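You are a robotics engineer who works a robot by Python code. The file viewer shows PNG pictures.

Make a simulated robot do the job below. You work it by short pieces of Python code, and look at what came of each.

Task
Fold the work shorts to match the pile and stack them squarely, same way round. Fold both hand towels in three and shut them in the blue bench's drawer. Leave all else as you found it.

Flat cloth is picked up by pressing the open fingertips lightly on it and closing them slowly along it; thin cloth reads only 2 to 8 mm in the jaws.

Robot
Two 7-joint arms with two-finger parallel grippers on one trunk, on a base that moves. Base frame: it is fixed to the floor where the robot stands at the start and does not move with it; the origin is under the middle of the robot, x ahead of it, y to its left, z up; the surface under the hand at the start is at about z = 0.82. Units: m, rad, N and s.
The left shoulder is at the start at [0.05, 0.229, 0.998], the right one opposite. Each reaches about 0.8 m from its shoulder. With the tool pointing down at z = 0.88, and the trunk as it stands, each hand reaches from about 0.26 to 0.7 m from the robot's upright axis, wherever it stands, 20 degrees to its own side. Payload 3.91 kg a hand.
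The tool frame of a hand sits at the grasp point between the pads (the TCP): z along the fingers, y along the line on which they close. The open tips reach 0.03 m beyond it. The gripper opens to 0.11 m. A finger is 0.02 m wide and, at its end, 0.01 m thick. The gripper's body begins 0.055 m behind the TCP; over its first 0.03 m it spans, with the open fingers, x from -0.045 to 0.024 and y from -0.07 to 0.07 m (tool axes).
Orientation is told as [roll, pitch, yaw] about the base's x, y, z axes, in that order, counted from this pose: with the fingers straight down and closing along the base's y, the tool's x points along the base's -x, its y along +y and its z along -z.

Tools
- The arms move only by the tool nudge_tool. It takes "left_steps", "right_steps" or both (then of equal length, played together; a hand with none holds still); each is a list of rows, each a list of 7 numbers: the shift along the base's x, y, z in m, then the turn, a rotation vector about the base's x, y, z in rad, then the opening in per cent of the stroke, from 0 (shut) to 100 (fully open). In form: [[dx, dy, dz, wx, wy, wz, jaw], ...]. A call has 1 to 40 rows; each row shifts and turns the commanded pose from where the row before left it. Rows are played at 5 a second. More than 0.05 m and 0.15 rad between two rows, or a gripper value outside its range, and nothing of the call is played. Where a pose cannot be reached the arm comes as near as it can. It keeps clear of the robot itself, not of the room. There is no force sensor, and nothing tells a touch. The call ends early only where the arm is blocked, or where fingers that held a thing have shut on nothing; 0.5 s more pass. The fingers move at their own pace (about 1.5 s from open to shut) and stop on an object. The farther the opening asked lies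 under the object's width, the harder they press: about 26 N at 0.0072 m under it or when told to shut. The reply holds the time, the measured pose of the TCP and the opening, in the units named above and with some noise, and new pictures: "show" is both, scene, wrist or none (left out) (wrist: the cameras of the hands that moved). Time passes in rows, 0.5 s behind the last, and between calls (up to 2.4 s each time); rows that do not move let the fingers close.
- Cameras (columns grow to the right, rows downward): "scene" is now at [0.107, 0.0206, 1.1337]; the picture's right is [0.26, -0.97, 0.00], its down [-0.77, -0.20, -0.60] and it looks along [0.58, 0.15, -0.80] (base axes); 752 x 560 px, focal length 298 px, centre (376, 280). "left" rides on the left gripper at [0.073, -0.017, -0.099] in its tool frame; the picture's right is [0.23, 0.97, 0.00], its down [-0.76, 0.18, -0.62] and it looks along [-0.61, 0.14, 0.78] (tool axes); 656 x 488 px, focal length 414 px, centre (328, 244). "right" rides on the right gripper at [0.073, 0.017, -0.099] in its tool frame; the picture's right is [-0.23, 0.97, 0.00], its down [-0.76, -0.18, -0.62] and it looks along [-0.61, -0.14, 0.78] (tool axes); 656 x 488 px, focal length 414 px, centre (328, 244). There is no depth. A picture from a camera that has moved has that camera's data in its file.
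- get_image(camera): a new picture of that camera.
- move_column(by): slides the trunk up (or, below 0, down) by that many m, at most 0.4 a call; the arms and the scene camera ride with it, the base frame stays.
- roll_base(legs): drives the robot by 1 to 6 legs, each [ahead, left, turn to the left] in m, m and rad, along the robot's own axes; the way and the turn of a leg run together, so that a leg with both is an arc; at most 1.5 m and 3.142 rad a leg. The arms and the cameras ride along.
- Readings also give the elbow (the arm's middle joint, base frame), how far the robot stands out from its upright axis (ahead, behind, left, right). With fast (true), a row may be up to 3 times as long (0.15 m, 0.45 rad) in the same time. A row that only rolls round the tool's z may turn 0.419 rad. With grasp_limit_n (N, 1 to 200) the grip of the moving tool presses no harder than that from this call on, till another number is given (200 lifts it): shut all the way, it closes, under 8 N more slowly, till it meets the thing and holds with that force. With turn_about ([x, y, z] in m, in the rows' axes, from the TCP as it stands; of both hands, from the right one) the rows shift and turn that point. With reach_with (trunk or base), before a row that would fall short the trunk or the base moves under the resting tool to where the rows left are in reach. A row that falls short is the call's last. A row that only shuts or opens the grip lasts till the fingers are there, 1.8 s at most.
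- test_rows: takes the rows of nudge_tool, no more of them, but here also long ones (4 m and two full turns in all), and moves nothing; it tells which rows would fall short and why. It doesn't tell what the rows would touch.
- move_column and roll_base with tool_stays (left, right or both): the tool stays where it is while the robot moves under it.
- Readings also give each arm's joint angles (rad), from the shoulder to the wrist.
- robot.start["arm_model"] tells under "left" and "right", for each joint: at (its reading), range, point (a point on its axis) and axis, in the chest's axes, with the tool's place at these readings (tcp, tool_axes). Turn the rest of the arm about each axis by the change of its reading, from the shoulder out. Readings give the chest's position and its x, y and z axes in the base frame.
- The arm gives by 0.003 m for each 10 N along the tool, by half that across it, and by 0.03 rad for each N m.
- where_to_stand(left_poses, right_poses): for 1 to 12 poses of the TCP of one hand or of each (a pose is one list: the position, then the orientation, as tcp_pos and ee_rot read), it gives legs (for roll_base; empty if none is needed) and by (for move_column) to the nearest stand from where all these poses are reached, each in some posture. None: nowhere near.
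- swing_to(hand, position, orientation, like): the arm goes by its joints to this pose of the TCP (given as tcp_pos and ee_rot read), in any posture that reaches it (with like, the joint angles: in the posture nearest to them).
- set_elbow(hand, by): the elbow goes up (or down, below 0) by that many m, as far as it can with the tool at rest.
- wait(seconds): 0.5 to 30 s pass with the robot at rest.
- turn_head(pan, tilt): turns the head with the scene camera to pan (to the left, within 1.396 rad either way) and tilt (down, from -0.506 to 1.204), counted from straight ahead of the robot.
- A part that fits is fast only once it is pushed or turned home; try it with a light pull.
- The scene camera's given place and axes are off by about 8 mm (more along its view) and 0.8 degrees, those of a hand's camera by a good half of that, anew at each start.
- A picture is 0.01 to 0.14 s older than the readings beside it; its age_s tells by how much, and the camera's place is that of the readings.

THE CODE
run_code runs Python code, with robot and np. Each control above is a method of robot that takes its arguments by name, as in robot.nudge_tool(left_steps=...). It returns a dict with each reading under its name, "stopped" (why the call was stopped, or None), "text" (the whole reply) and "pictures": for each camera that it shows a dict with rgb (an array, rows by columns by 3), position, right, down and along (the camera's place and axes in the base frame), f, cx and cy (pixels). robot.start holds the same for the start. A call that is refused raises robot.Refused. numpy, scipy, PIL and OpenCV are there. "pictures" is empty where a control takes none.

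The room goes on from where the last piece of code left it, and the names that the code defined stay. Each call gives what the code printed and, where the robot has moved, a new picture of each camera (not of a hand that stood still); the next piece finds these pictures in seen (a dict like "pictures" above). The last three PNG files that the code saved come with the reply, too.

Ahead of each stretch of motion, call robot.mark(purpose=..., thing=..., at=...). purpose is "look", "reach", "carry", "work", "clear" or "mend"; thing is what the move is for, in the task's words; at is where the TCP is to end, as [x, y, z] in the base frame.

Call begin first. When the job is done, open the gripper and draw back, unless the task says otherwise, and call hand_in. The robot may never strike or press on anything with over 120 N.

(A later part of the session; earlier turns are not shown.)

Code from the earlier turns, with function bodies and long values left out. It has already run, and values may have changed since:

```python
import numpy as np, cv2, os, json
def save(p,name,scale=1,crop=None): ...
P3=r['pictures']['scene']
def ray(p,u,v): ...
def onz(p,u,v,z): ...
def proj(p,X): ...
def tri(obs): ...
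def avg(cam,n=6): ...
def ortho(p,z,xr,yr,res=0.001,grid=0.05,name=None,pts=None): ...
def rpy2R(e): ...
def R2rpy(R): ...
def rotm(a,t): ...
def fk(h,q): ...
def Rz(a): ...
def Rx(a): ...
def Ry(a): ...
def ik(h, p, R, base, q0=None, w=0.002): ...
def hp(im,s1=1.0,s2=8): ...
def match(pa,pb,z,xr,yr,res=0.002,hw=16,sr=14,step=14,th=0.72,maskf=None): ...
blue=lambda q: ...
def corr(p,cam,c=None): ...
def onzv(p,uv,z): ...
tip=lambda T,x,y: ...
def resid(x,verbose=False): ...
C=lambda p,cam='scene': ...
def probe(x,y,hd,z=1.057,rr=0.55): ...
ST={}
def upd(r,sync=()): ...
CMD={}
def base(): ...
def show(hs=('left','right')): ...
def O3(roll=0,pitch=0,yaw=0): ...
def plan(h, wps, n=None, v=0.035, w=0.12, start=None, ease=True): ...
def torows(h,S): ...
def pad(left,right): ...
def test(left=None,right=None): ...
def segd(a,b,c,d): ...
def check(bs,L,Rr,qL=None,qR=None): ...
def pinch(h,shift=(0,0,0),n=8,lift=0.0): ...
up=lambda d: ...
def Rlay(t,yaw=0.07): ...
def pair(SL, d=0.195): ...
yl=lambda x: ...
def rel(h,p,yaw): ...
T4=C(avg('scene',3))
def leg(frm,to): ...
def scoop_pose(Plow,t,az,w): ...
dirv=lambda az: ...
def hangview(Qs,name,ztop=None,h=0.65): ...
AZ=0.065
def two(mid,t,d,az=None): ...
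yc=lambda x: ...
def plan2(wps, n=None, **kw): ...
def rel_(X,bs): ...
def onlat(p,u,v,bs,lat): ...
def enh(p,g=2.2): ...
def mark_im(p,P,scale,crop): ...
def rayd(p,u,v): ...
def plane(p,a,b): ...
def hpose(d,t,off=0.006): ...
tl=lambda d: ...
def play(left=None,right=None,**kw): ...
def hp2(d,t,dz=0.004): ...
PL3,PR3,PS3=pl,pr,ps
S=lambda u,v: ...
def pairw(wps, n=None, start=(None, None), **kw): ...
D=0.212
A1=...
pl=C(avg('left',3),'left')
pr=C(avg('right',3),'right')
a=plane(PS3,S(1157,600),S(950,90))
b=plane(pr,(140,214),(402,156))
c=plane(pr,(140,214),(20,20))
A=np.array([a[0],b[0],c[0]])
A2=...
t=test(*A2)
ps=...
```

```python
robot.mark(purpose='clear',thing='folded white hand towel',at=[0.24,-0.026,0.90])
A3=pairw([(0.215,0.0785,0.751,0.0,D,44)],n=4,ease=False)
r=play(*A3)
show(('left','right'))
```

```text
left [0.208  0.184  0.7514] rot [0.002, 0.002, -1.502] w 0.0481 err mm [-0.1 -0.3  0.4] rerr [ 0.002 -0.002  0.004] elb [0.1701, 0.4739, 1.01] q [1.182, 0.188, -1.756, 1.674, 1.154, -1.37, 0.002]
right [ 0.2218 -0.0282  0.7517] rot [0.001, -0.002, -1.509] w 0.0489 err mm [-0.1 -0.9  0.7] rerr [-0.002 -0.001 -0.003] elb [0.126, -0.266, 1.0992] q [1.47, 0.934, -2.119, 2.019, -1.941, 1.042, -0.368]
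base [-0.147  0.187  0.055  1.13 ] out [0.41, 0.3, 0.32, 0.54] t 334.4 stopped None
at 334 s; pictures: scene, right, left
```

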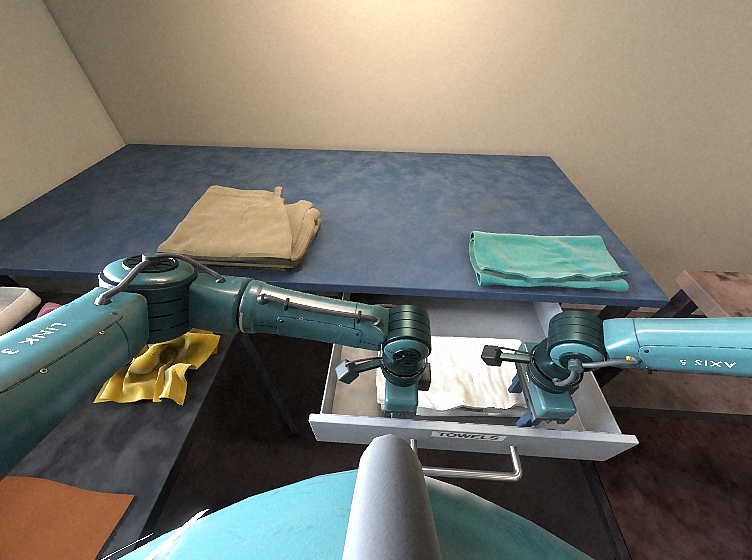

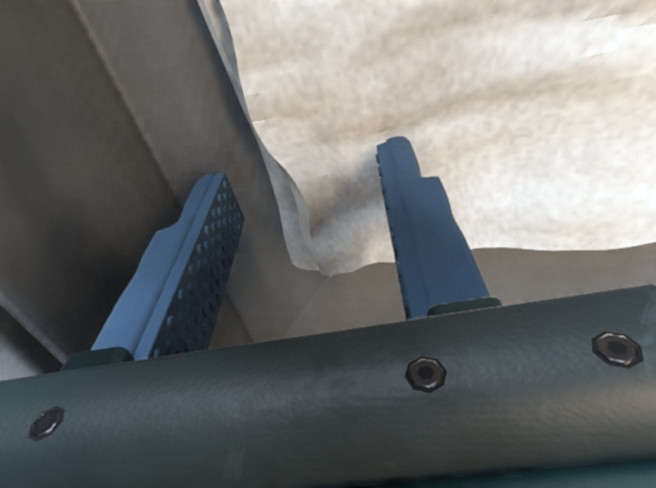

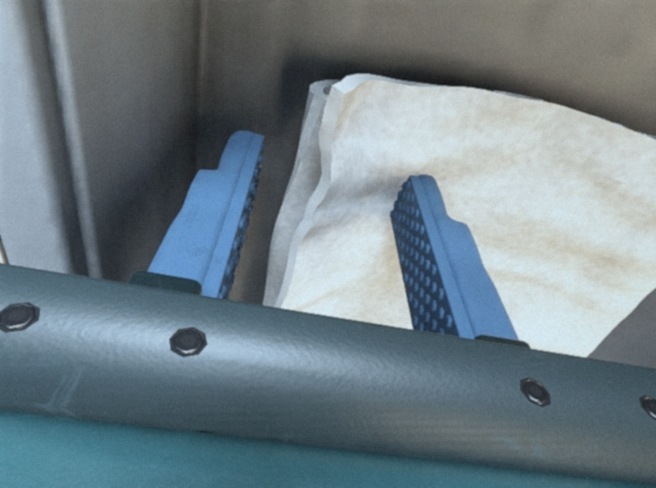

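```python
for k,v in list(globals().items()):
    if isinstance(v,dict) and 'rgb' in v and 'along' in v and np.asarray(v['rgb']).shape[1]==752:
        print(k,np.round(v['position'],2),np.round(v['along'],2))
import glob;print(sorted(glob.glob('*.png'))[:80])
```

```text
P0 [0.11 0.02 1.13] [ 0.58  0.15 -0.8 ]
P1 [0.08 0.08 1.16] [ 0.46  0.65 -0.6 ]
P2 [0.05 0.09 1.42] [ 0.14  0.78 -0.6 ]
P3 [ 0.08 -0.08  1.41] [ 0.41 -0.64 -0.64]
P4 [0.11 0.02 1.4 ] [ 0.63  0.19 -0.75]
Q [0.27 0.21 1.27] [ 0.7   0.09 -0.71]
Q1 [0.24 0.24 1.33] [ 0.56  0.42 -0.71]
T1 [-0.22  0.11  1.34] [-0.75  0.18 -0.63]
T2 [-0.13  0.18  1.34] [-0.07  0.77 -0.63]
T3 [-0.39  0.04  1.46] [-0.94 -0.01 -0.33]
T4 [-0.34 -0.06  1.45] [-0.45 -0.79 -0.43]
T5 [-0.37  0.1   1.43] [-0.76  0.41 -0.51]
T6 [-0.15  0.26  1.27] [-0.05  0.67 -0.74]
T7 [-0.15  0.28  1.43] [-0.06  0.86 -0.51]
ps [-0.02  0.19  1.26] [ 0.7   0.09 -0.71]
U1 [0.18 0.3  1.29] [ 0.33  0.73 -0.6 ]
U2 [0.18 0.3  1.29] [ 0.33  0.73 -0.6 ]
U3 [0.18 0.3  1.23] [ 0.33  0.73 -0.6 ]
U4 [0.12 0.34 1.23] [ 0.26  0.79 -0.56]
U5 [0.12 0.34 1.42] [ 0.26  0.79 -0.56]
U6 [0.19 0.2  1.42] [ 0.83  0.05 -0.56]
PS0 [0.17 0.21 1.26] [ 0.7   0.09 -0.71]
PS3 [-0.02  0.19  1.26] [ 0.7   0.09 -0.71]
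['a.png', 'a1.png', 'a2.png', 'a3.png', 'b.png', 'l.png', 'o.png', 'r.png', 's.png']
at 334 s; pictures: none, as the robot has not moved
```

```python
ortho(P3,0.847,(-0.6,0.6),(-1.0,-0.2),0.0015,0.1,'o.png')
save(P3,'a.png',1.5); save(T4,'b.png',1.5)
```

```text
at 334 s; pictures: o.png, a.png, b.png
```

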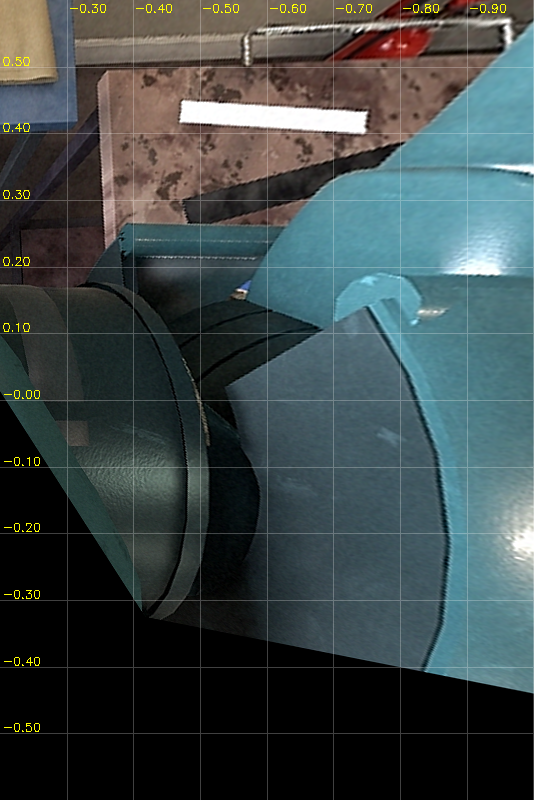

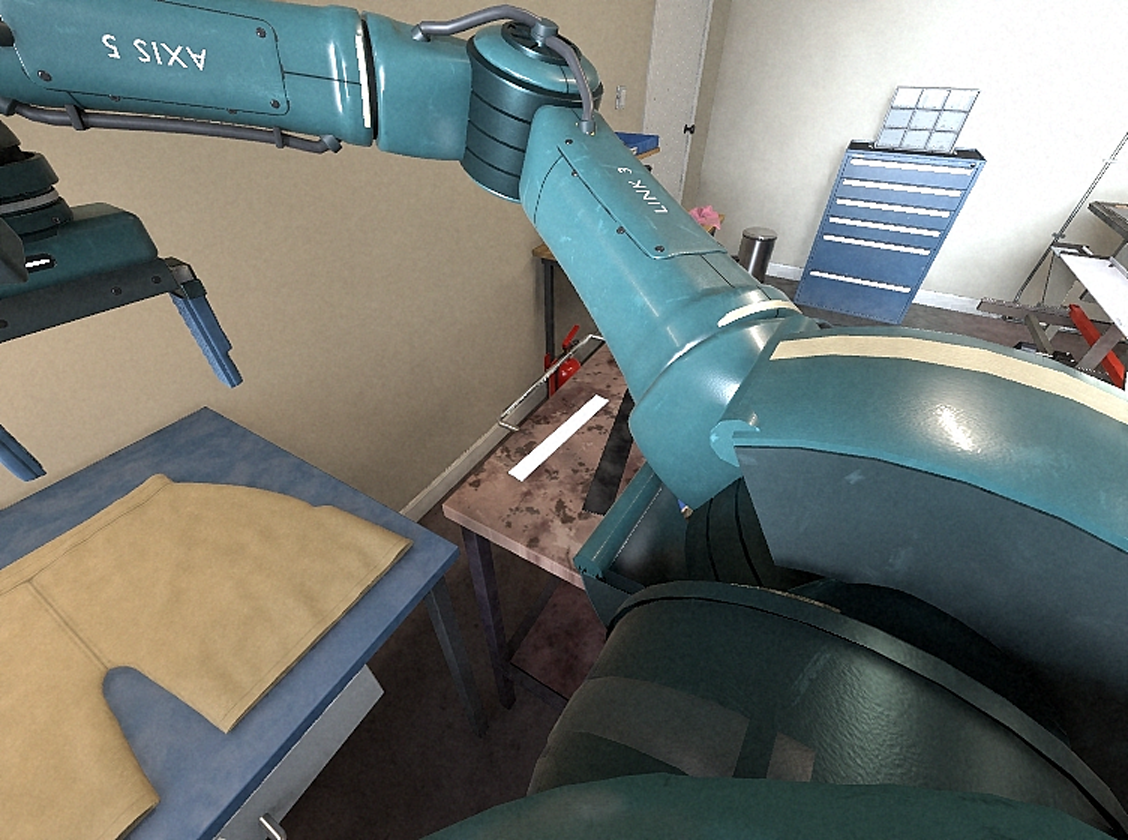

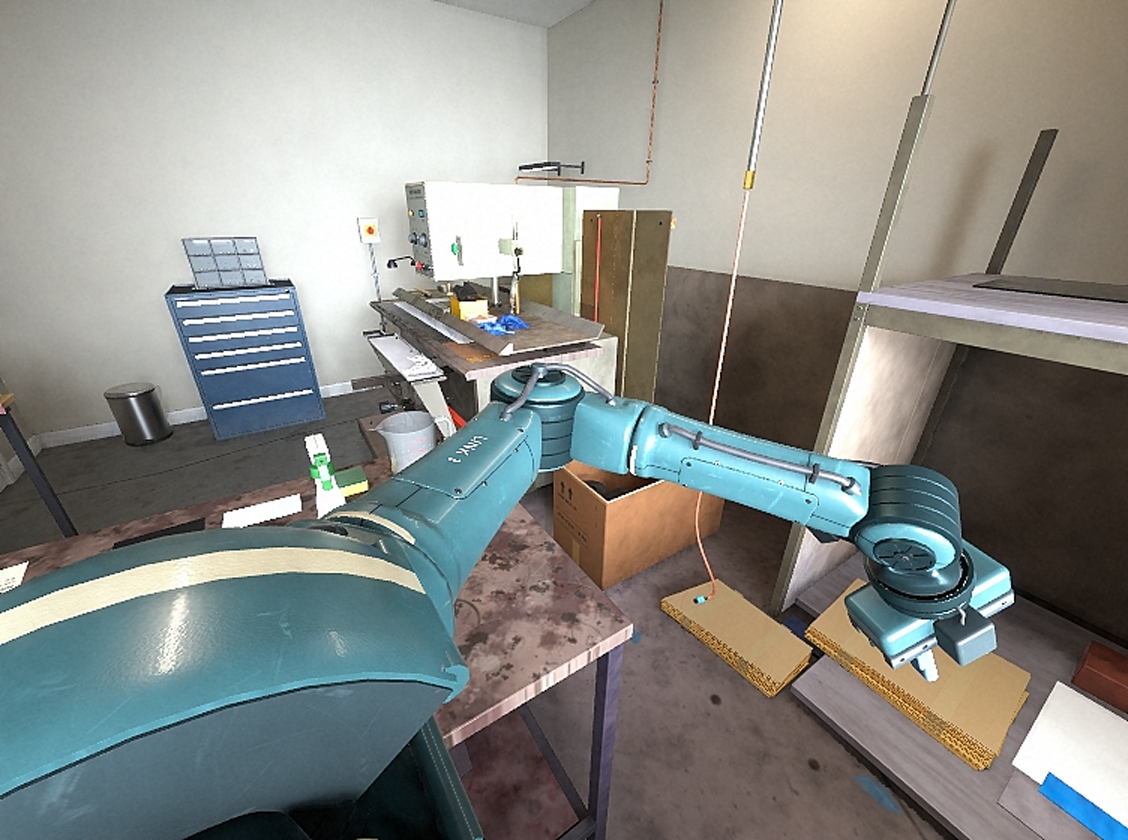

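```python
A4=pairw([(0.217,0.0785,0.80,0.0,D,44),(0.26,0.088,0.875,0.03,D,46),(0.36,0.113,0.915,0.08,D,50),(0.436,0.125,0.91,0.1,0.21,52)],n=12)
t=test(*A4)
if 'every row' in t['text']:
    r=play(*A4)
    PSW=C(avg('scene',4),'scene'); save(PSW,'s.png',4,crop=(310,260,640,480))
    robot.mark(purpose='reach',thing='folded teal hand towel, near edge',at=[0.457,-0.207,0.91])
    r=robot.roll_base(legs=[leg(np.array(ST['robot x, y, heading']),(-0.133,-0.04,0.06))]); upd(r,('left','right'))
    show(('left','right'))
    pl=C(avg('left',3),'left'); pr=C(avg('right',3),'right'); ps=C(avg('scene',3),'scene')
    save(pl,'l.png',2); save(pr,'r.png',2)
```

```text
TEST 12 every row is in reach
left [0.4428 0.0042 0.9107] rot [0.099, 0.002, -1.499] w 0.0556 err mm [0. 0. 0.] rerr [0. 0. 0.] elb [0.2109, 0.215, 1.1019] q [1.477, 0.079, -1.503, 0.997, 1.379, -1.51, -0.646]
right [ 0.4582 -0.2059  0.9113] rot [0.096, 0.002, -1.501] w 0.0569 err mm [0. 0. 0.] rerr [0. 0. 0.] elb [0.2131, -0.3972, 1.1552] q [1.684, 0.56, -1.862, 1.29, -1.475, 1.302, -0.86]
base [-0.132 -0.042  0.067  1.13 ] out [0.63, 0.3, 0.3, 0.45] t 339.8 stopped None
at 340 s; pictures: scene, right, left, s.png, l.png, r.png
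```

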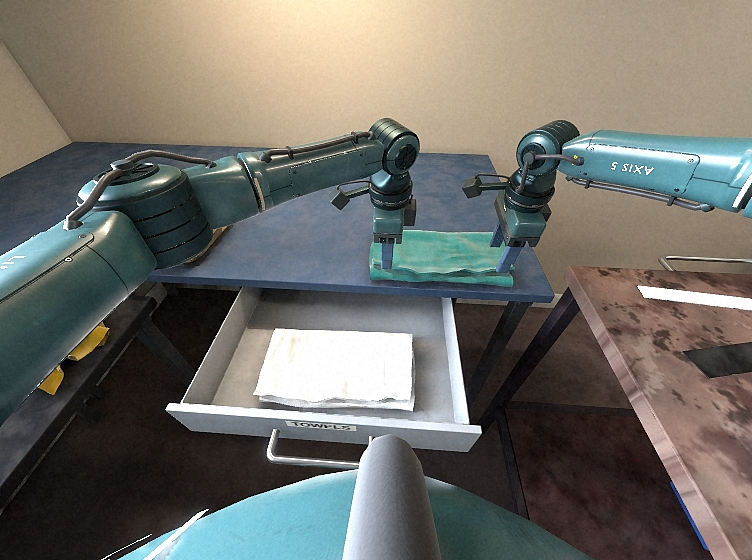

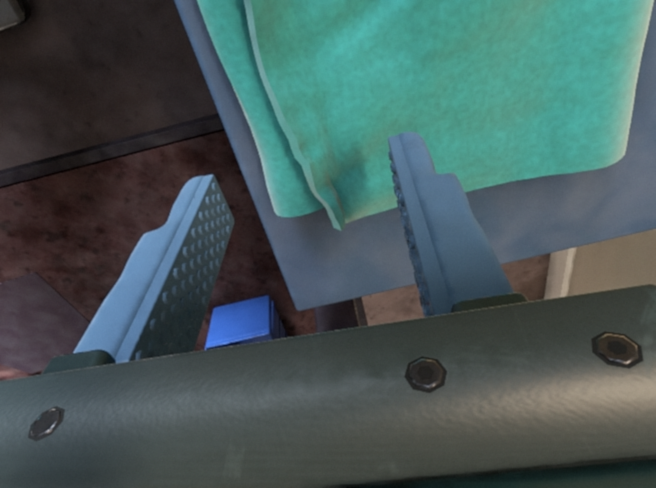

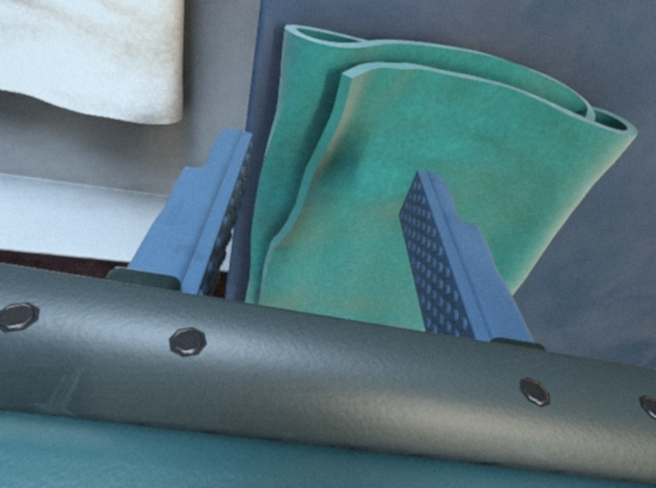

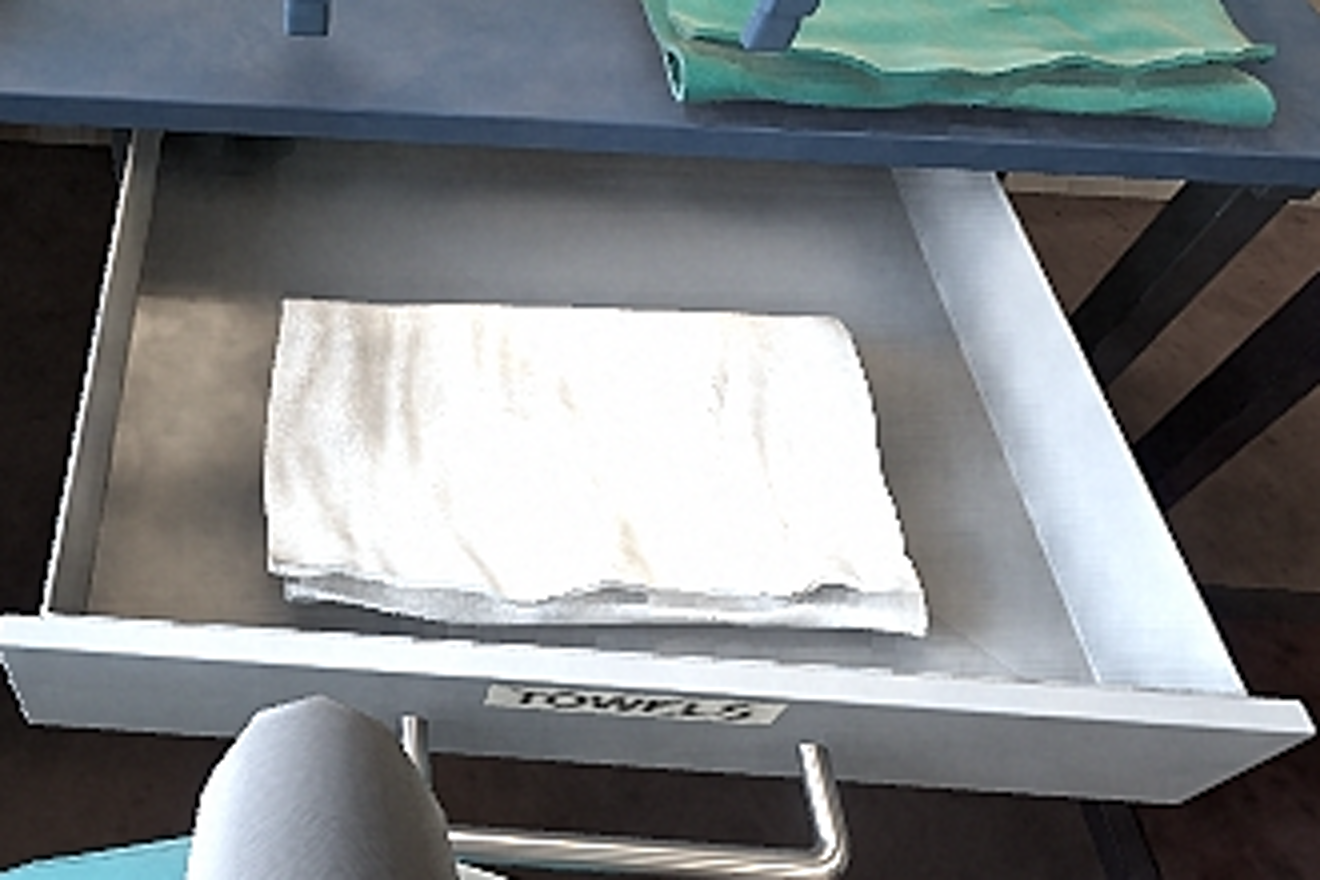

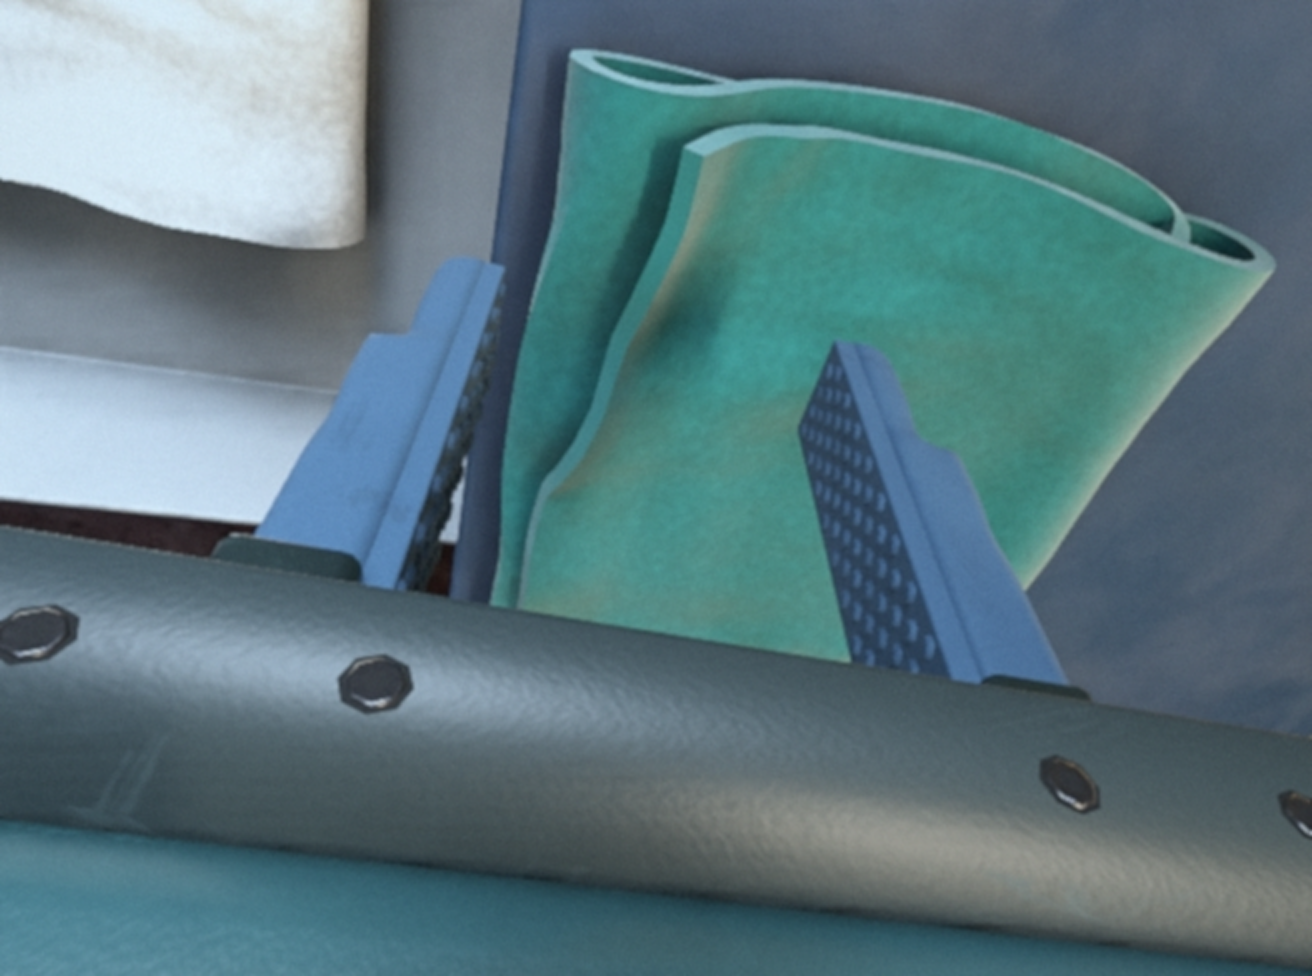

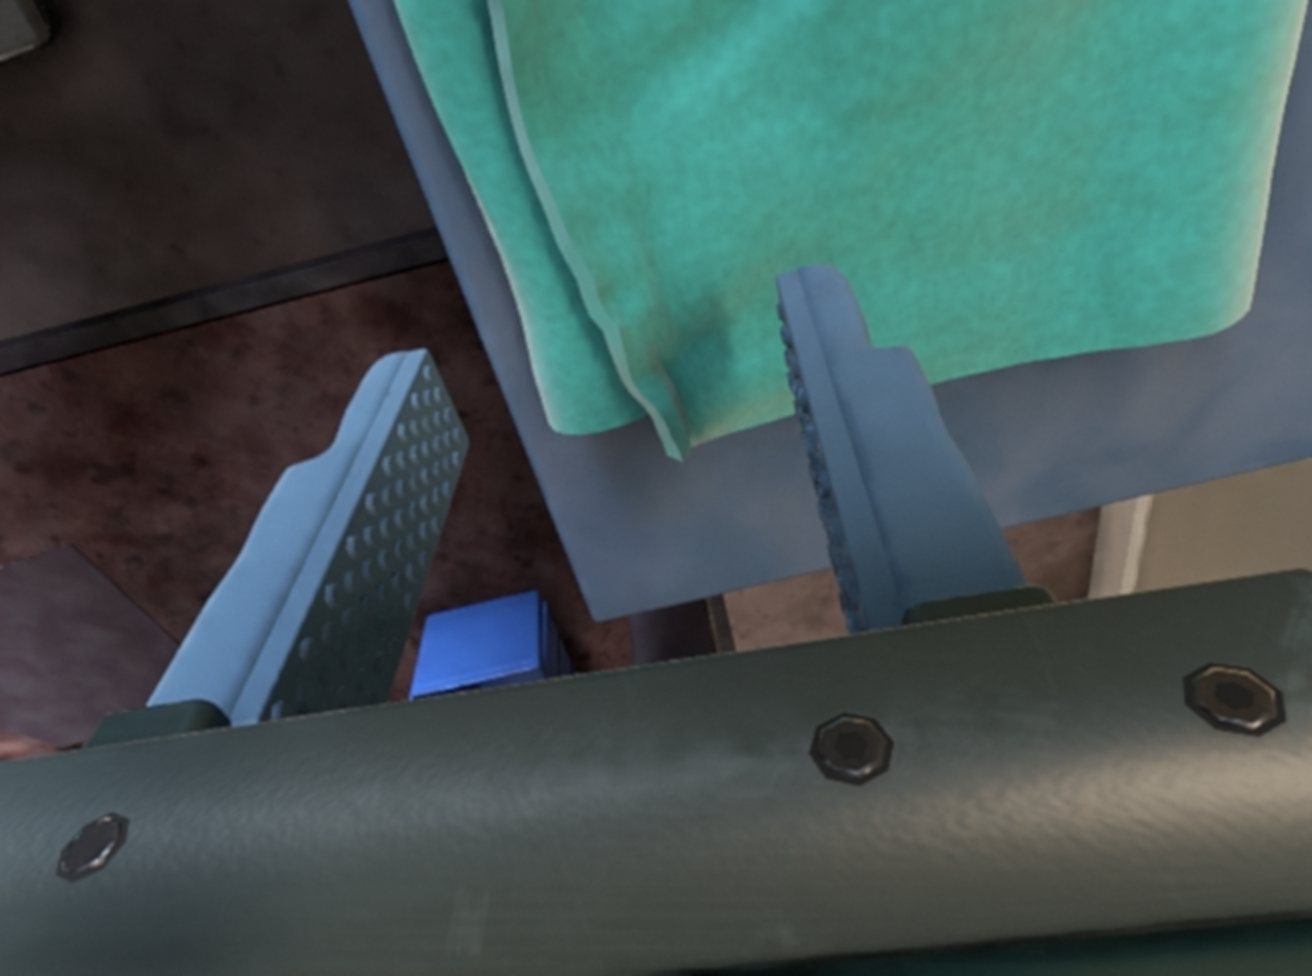

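```python
print('L nose',[onz(pl,u/2,v/2,0.828).round(4) for u,v in [(570,55),(560,170),(545,260),(520,350),(503,450),(497,580)]])
print('L hem',[onz(pl,u/2,v/2,0.848).round(4) for u,v in [(692,150),(672,230),(625,330),(595,410),(545,490),(522,580)]])
print('R nose',[onz(pr,u/2,v/2,0.828).round(4) for u,v in [(400,10),(440,120),(485,220),(520,320),(552,425)]])
print('R hem',[onz(pr,u/2,v/2,0.848).round(4) for u,v in [(495,10),(520,130),(565,240),(610,330),(678,455)]])
print('L edge',onz(pl,505/2,200/2,0.82).round(4),'R edge',onz(pr,445/2,240/2,0.82).round(4))
W=lambda u,v:(310+u/4-.375,260+v/4-.375)
print('white',[tri([(PSW,*W(*a)),(ps,*b)])[0].round(3) for a,b in [((283,299),(274,329)),((840,318),(412,334)),((927,634),(414,411)),((270,572),(253,394))]])
ortho(ps,0.72,(0.1,0.45),(-0.22,0.38),0.0006,0.05,'o.png')
PL5,PR5,PS5=pl,pr,ps
```

```text
L nose [array([0.4243, 0.0338, 0.828 ]), array([0.4276, 0.0121, 0.828 ]), array([ 0.429, -0.008,  0.828]), array([ 0.4284, -0.0319,  0.828 ]), array([ 0.4302, -0.0623,  0.828 ]), array([ 0.4378, -0.1105,  0.828 ])]
L hem [array([0.4482, 0.0288, 0.848 ]), array([0.4494, 0.0133, 0.848 ]), array([ 0.4467, -0.0101,  0.848 ]), array([ 0.4458, -0.0313,  0.848 ]), array([ 0.4402, -0.0569,  0.848 ]), array([ 0.4412, -0.0886,  0.848 ])]
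R nose [array([ 0.434 , -0.1555,  0.828 ]), array([ 0.4353, -0.175 ,  0.828 ]), array([ 0.4384, -0.196 ,  0.828 ]), array([ 0.4399, -0.22  ,  0.828 ]), array([ 0.4404, -0.2498,  0.828 ])]
R hem [array([ 0.453, -0.156,  0.848]), array([ 0.4523, -0.1748,  0.848 ]), array([ 0.4558, -0.196 ,  0.848 ]), array([ 0.4608, -0.2166,  0.848 ]), array([ 0.4704, -0.2515,  0.848 ])]
L edge [ 4.182e-01 -2.000e-04  8.200e-01] R edge [ 0.4271 -0.2014  0.82  ]
white [array([0.333, 0.23 , 0.742]), array([ 0.368, -0.062,  0.732]), array([ 0.214, -0.075,  0.713]), array([0.196, 0.219, 0.731])]
at 340 s; pictures: o.png
```

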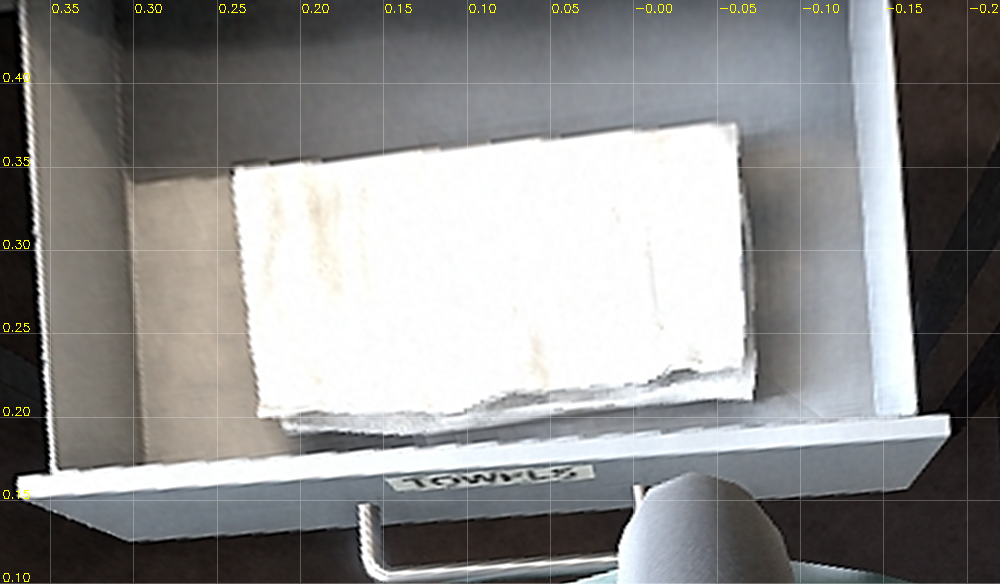

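```python
robot.mark(purpose='reach',thing='folded teal hand towel, pinch all three layers',at=[0.477,-0.203,0.857])
Sl=plan('left',[((0.450,-0.003,0.877),Rlay(0.1,AZ),51),((0.4505,-0.004,0.856),Rlay(0.1,AZ),51)],n=6)
Sr=plan('right',[((0.459,-0.204,0.877),Rlay(0.1,AZ),51),((0.4595,-0.204,0.855),Rlay(0.1,AZ),51)],n=6)
r=play(Sl,Sr)
show(('left','right'))
```

```text
left [ 0.4505 -0.0038  0.8579] rot [0.105, 0.001, -1.506] w 0.0556 err mm [0.  0.2 1.9] rerr [ 0.001 -0.005 -0.   ] elb [0.2081, 0.1941, 1.075] q [1.391, 0.012, -1.525, 0.869, 1.325, -1.421, -0.702]
right [ 0.4598 -0.2039  0.8564] rot [0.1, 0.002, -1.503] w 0.0567 err mm [0.3 0.1 1.4] rerr [0.002 0.    0.003] elb [0.2181, -0.389, 1.127] q [1.583, 0.532, -1.883, 1.241, -1.524, 1.21, -0.862]
base [-0.133 -0.041  0.067  1.13 ] out [0.64, 0.3, 0.3, 0.44] t 341.5 stopped None
at 341 s; pictures: scene, right, left
```

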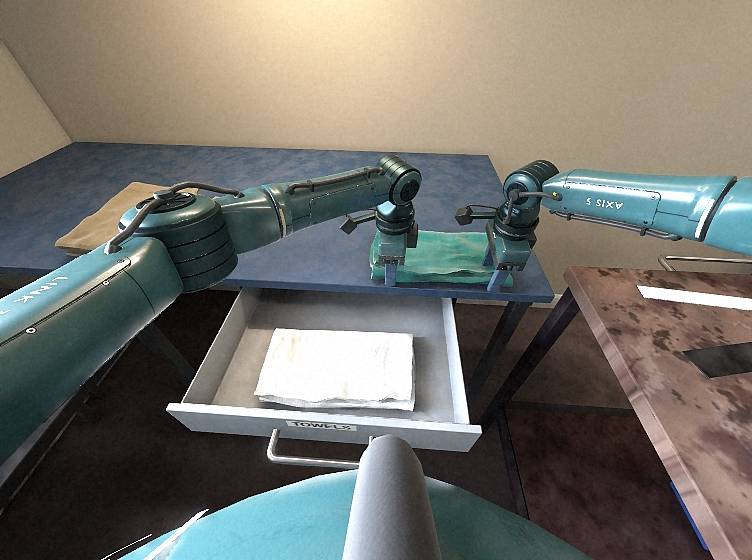

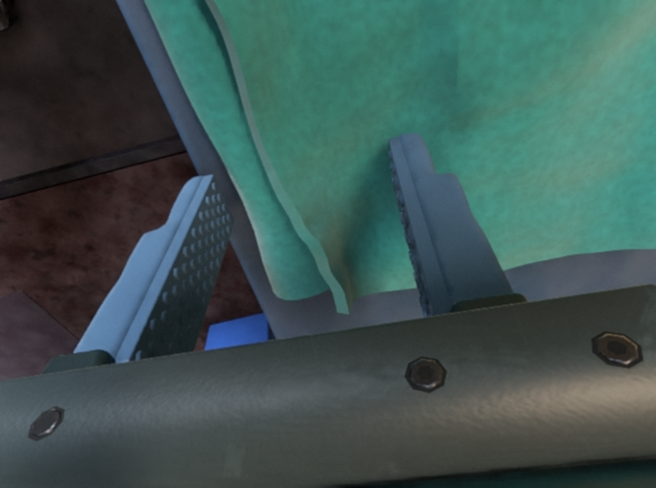

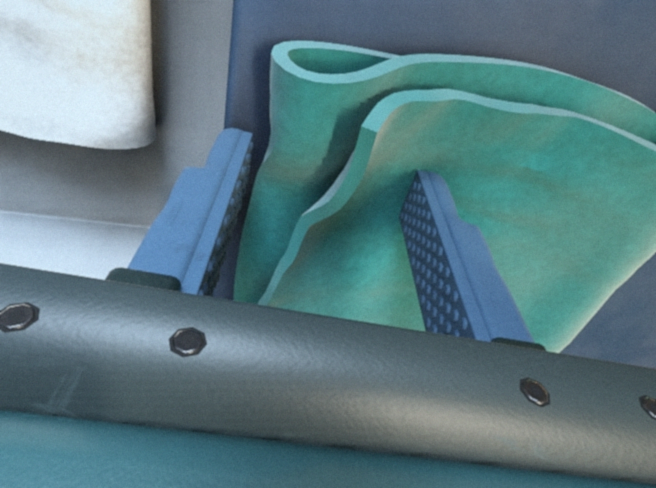

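```python
Sl=pinch('left',0.017*dirv(AZ),n=7,lift=0.002)
Sr=pinch('right',0.017*dirv(AZ),n=7,lift=0.002)
r=play(Sl,Sr)
show(('left','right'))
pl=C(avg('left',3),'left'); pr=C(avg('right',3),'right')
save(pl,'l.png',3,crop=(170,20,570,330)); save(pr,'r.png',3,crop=(140,20,540,350))
```

```text
left [ 0.4675 -0.0027  0.861 ] rot [0.106, -0.005, -1.51] w 0.0104 err mm [0.  0.2 3. ] rerr [-0.005 -0.006 -0.004] elb [0.2092, 0.177, 1.0782] q [1.398, -0.045, -1.508, 0.728, 1.333, -1.408, -0.791]
right [ 0.4755 -0.2019  0.8584] rot [0.107, 0.004, -1.504] w 0.0135 err mm [-1.   1.   1.4] rerr [ 0.004 -0.007  0.002] elb [0.2231, -0.377, 1.1241] q [1.573, 0.49, -1.869, 1.148, -1.508, 1.215, -0.911]
base [-0.133 -0.041  0.067  1.129] out [0.65, 0.3, 0.3, 0.43] t 344.0 stopped None
at 345 s; pictures: scene, right, left, l.png, r.png
```

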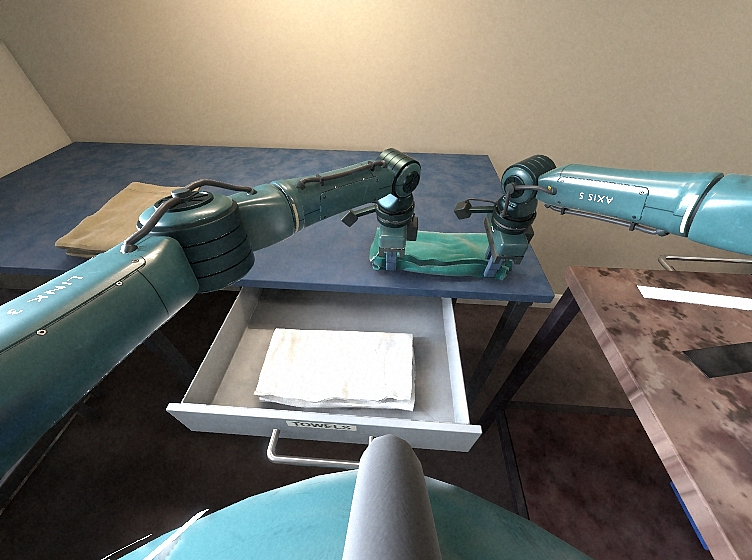

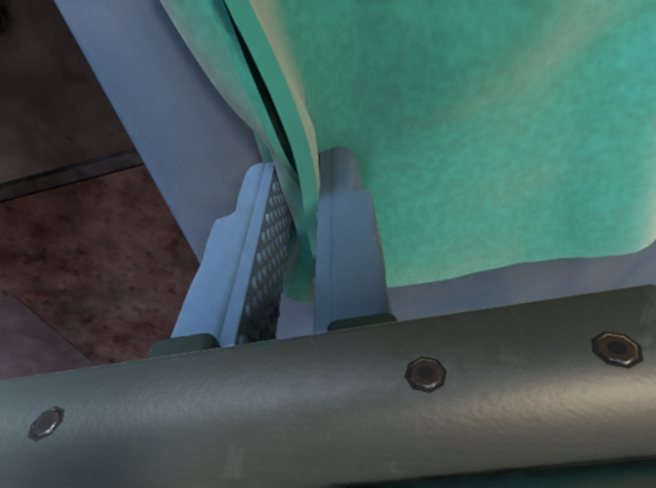

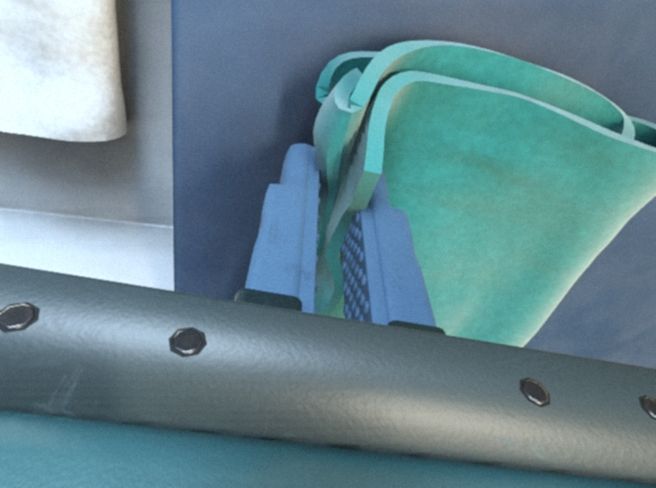

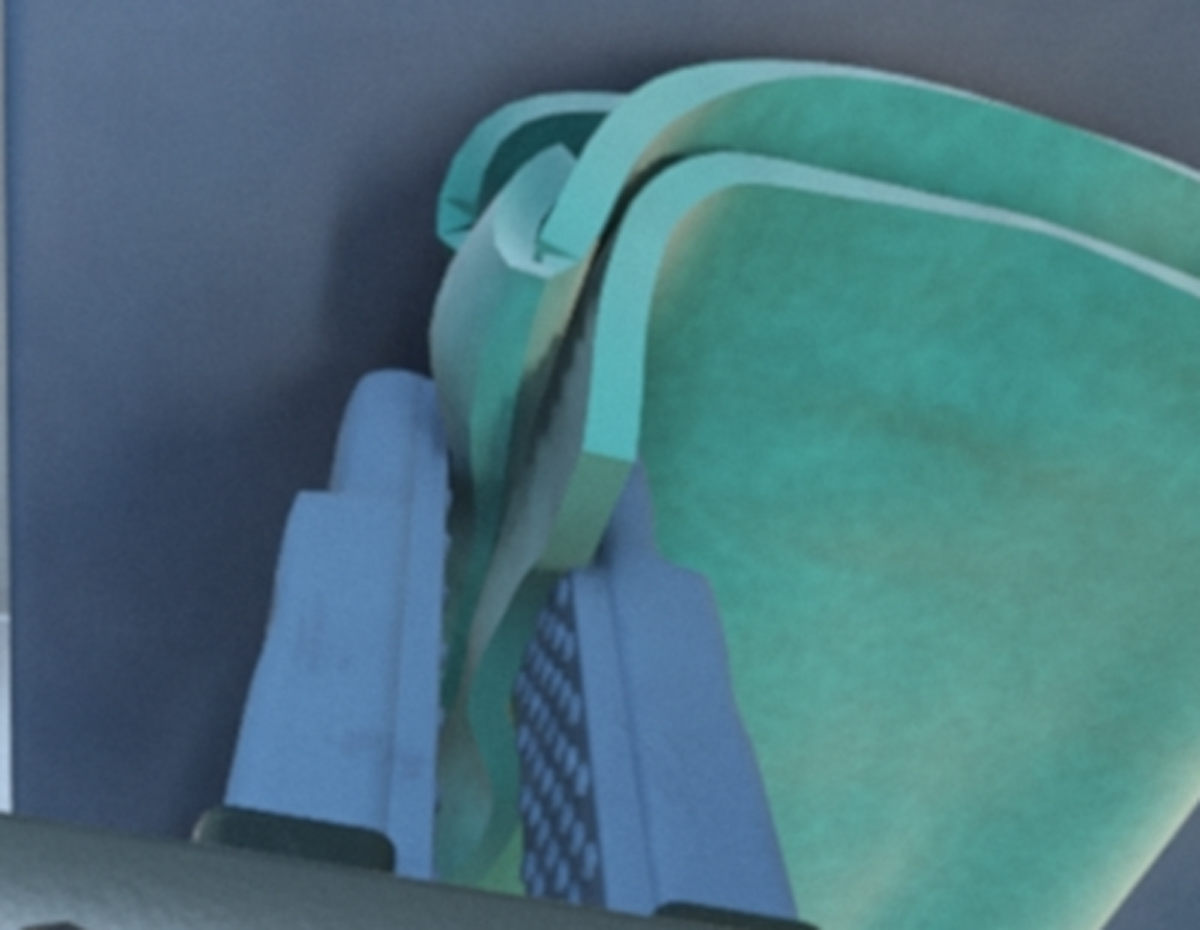

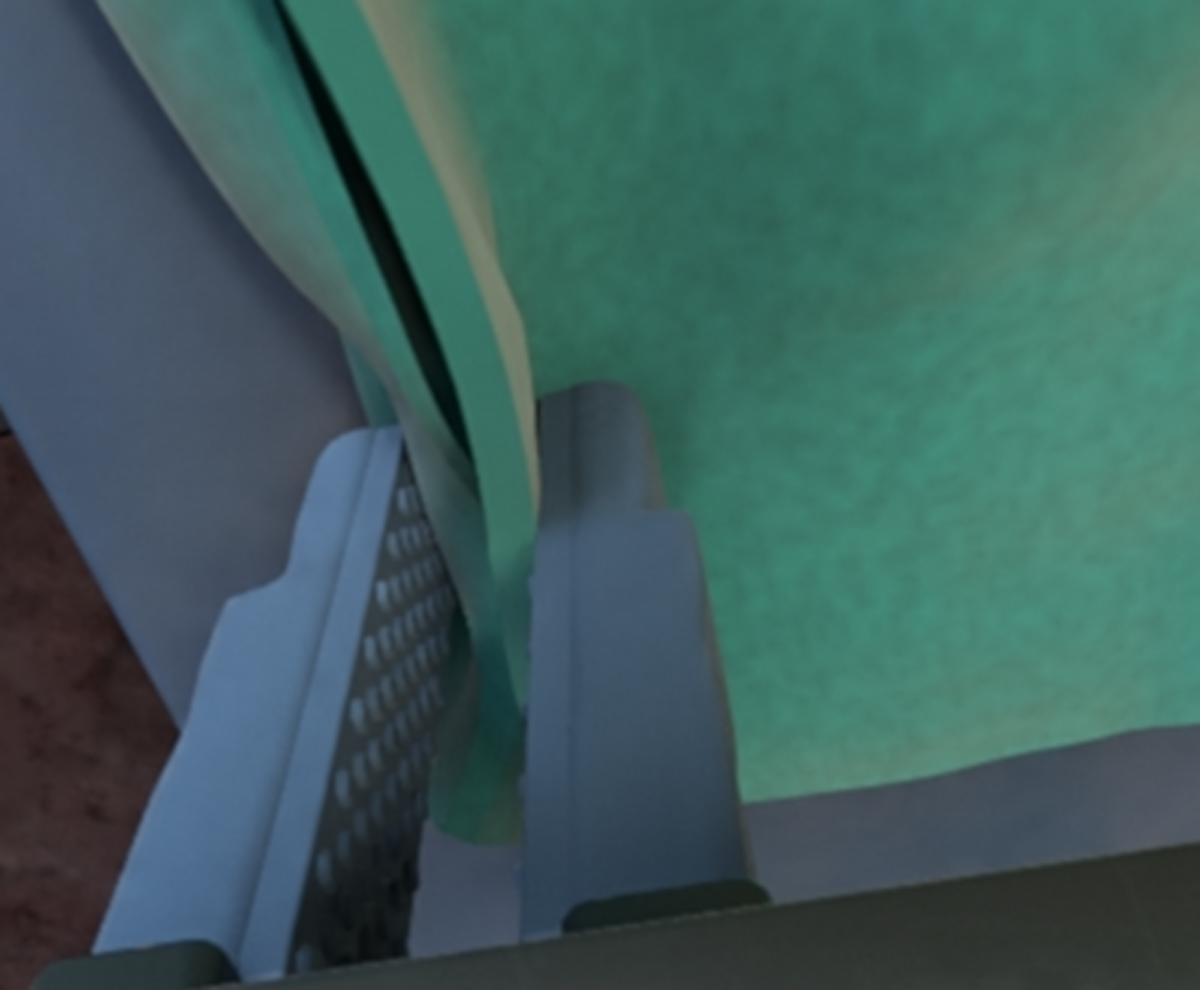

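```python
print(CMD['left'][0],CMD['right'][0])
D=0.201
robot.mark(purpose='carry',thing='folded teal hand towel into the drawer',at=[0.242,-0.022,0.775])
A1=pairw([(0.469,-0.103,0.895,0.12,D,0),(0.44,-0.104,0.965,0.15,D,0),(0.385,-0.09,0.998,0.08,D,0),(0.36,-0.005,0.997,0.03,D,0),(0.354,0.086,0.965,0.05,D,0)],n=18)
A2=pairw([(0.358,0.086,0.91,0.22,D,0),(0.35,0.0855,0.87,0.28,D,0),(0.29,0.0815,0.812,0.2,D,0),(0.235,0.078,0.775,0.0,D,0)],n=12,start=(A1[0][-1],A1[1][-1]))
t=test(A1[0]+A2[0],A1[1]+A2[1])
if 'every row' in t['text']:
    r=play(*A1)
    show(('left','right'))
    ps=C(avg('scene',3),'scene'); save(ps,'s.png',4,crop=(170,200,500,460))
```

```text
[ 0.4674641  -0.00289578  0.858     ] [ 0.4764641  -0.20289578  0.857     ]
TEST 30 every row is in reach
left [0.3464 0.1866 0.965 ] rot [0.045, 0.0, -1.508] w 0.0088 err mm [-1.1  0.3  0. ] rerr [-0.     0.005 -0.002] elb [0.131, 0.4011, 1.116] q [1.513, 0.742, -1.405, 1.684, 1.506, -1.674, -0.642]
right [ 0.3606 -0.0131  0.9649] rot [0.049, 0.002, -1.51] w 0.0125 err mm [ 0.1  1.2 -0.1] rerr [ 0.002  0.001 -0.004] elb [0.236, -0.2889, 1.19] q [1.791, 0.201, -1.789, 1.414, -1.374, 1.417, -0.386]
base [-0.132 -0.041  0.067  1.127] out [0.55, 0.3, 0.49, 0.34] t 349.5 stopped None
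at 350 s; pictures: scene, right, left, s.png
```

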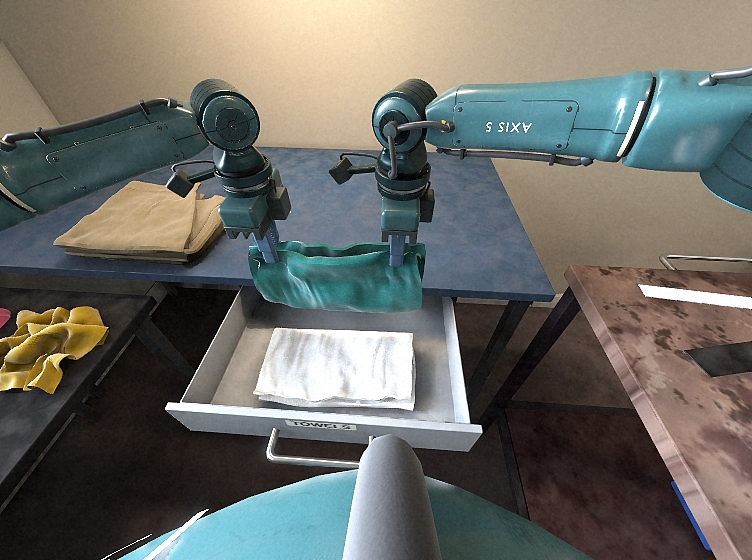

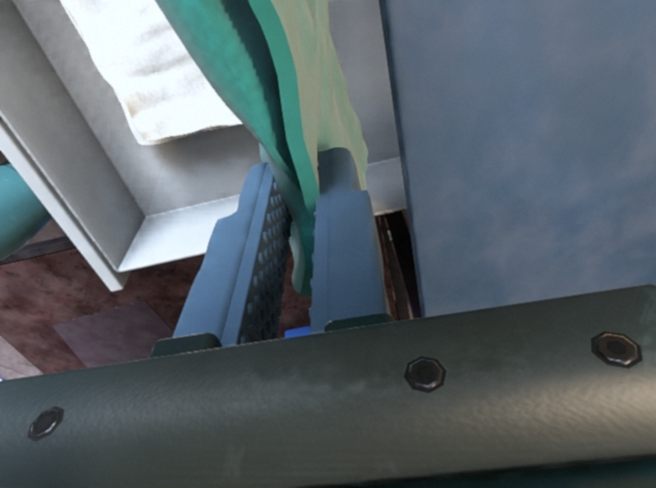

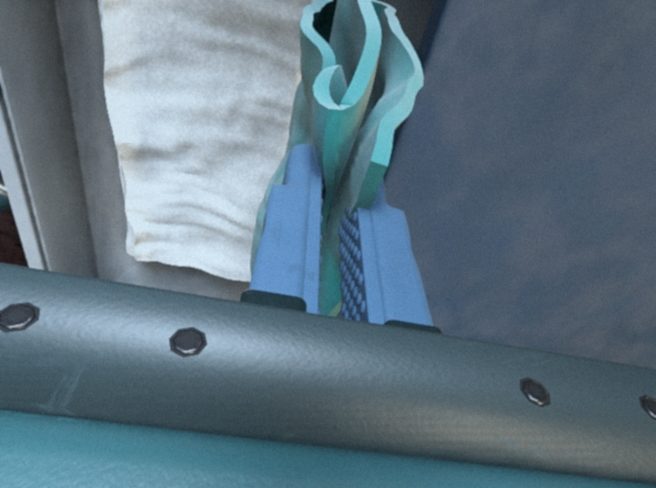

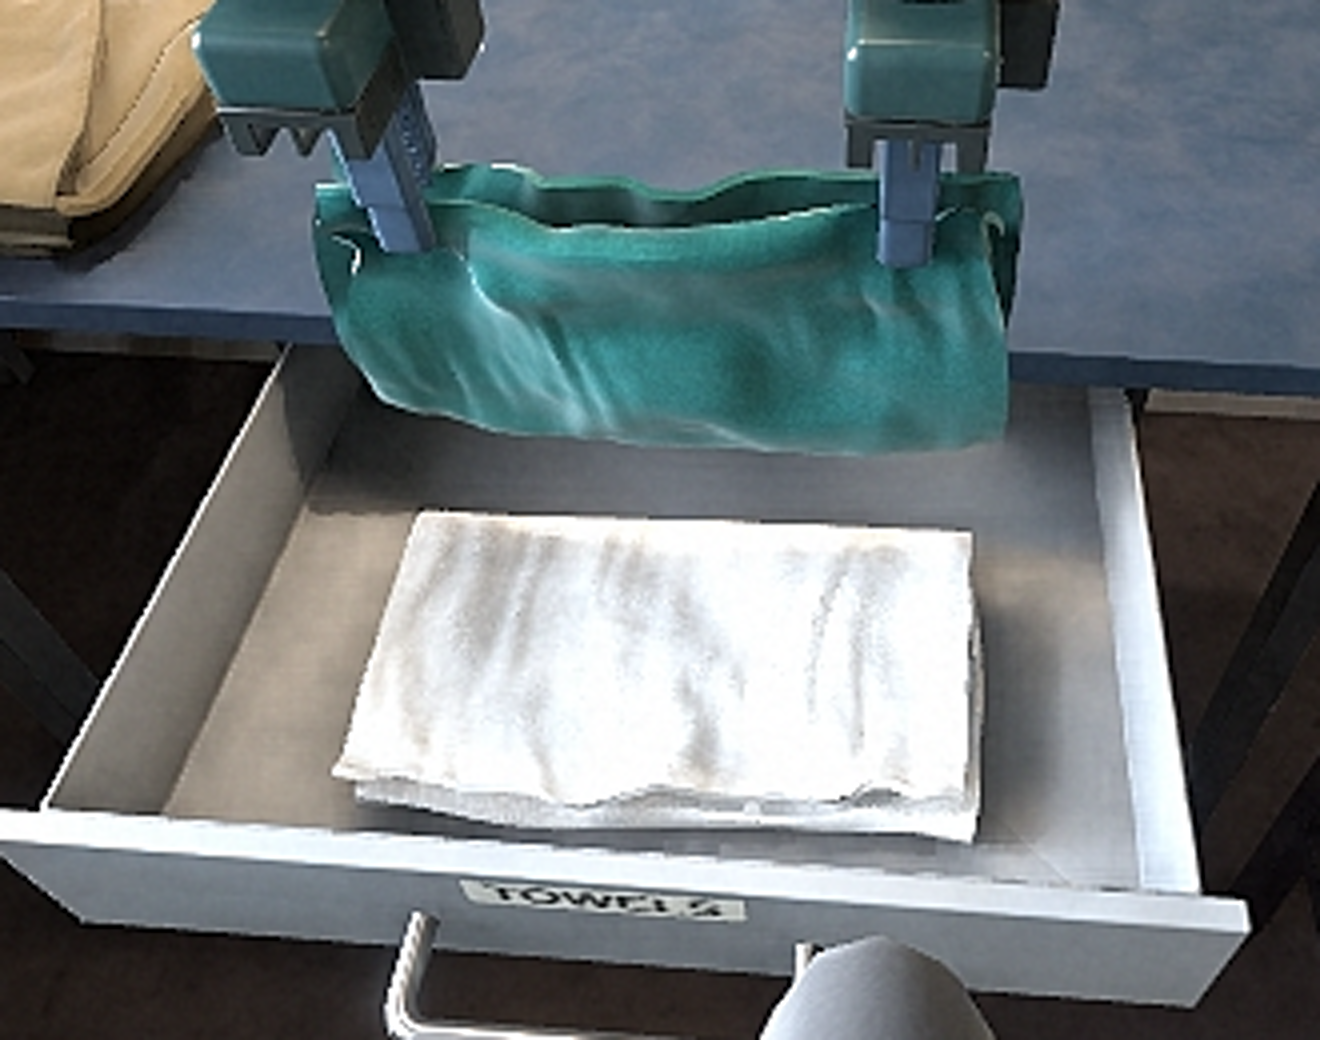

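```python
for u,v in [(385,400),(650,440),(1000,445)]:
    o,d=ray(ps,170+u/4,200+v/4);print((o+d*(0.345-o[0])/d[0]).round(3))
r=play(*A2)
show(('left','right'))
ps=C(avg('scene',3),'scene'); save(ps,'s.png',4,crop=(170,260,500,480))
```

```text
[0.345 0.231 0.817]
[0.345 0.099 0.809]
[ 0.345 -0.068  0.834]
left [0.227  0.179  0.7747] rot [0.002, -0.002, -1.508] w 0.0086 err mm [-1.5  0.7 -0.3] rerr [-0.002 -0.002 -0.002] elb [0.0781, 0.4299, 1.039] q [1.131, 0.887, -1.611, 1.997, 1.15, -1.344, -0.407]
right [ 0.2414 -0.0214  0.7748] rot [0.0, -0.003, -1.506] w 0.0125 err mm [-0.1  0.9 -0.2] rerr [-0.003 -0.    -0.   ] elb [0.241, -0.29, 1.099] q [1.499, 0.197, -2.032, 1.723, -1.726, 1.119, 0.009]
base [-0.132 -0.042  0.067  1.13 ] out [0.44, 0.3, 0.52, 0.33] t 353.4 stopped None
at 353 s; pictures: scene, right, left, s.png
```

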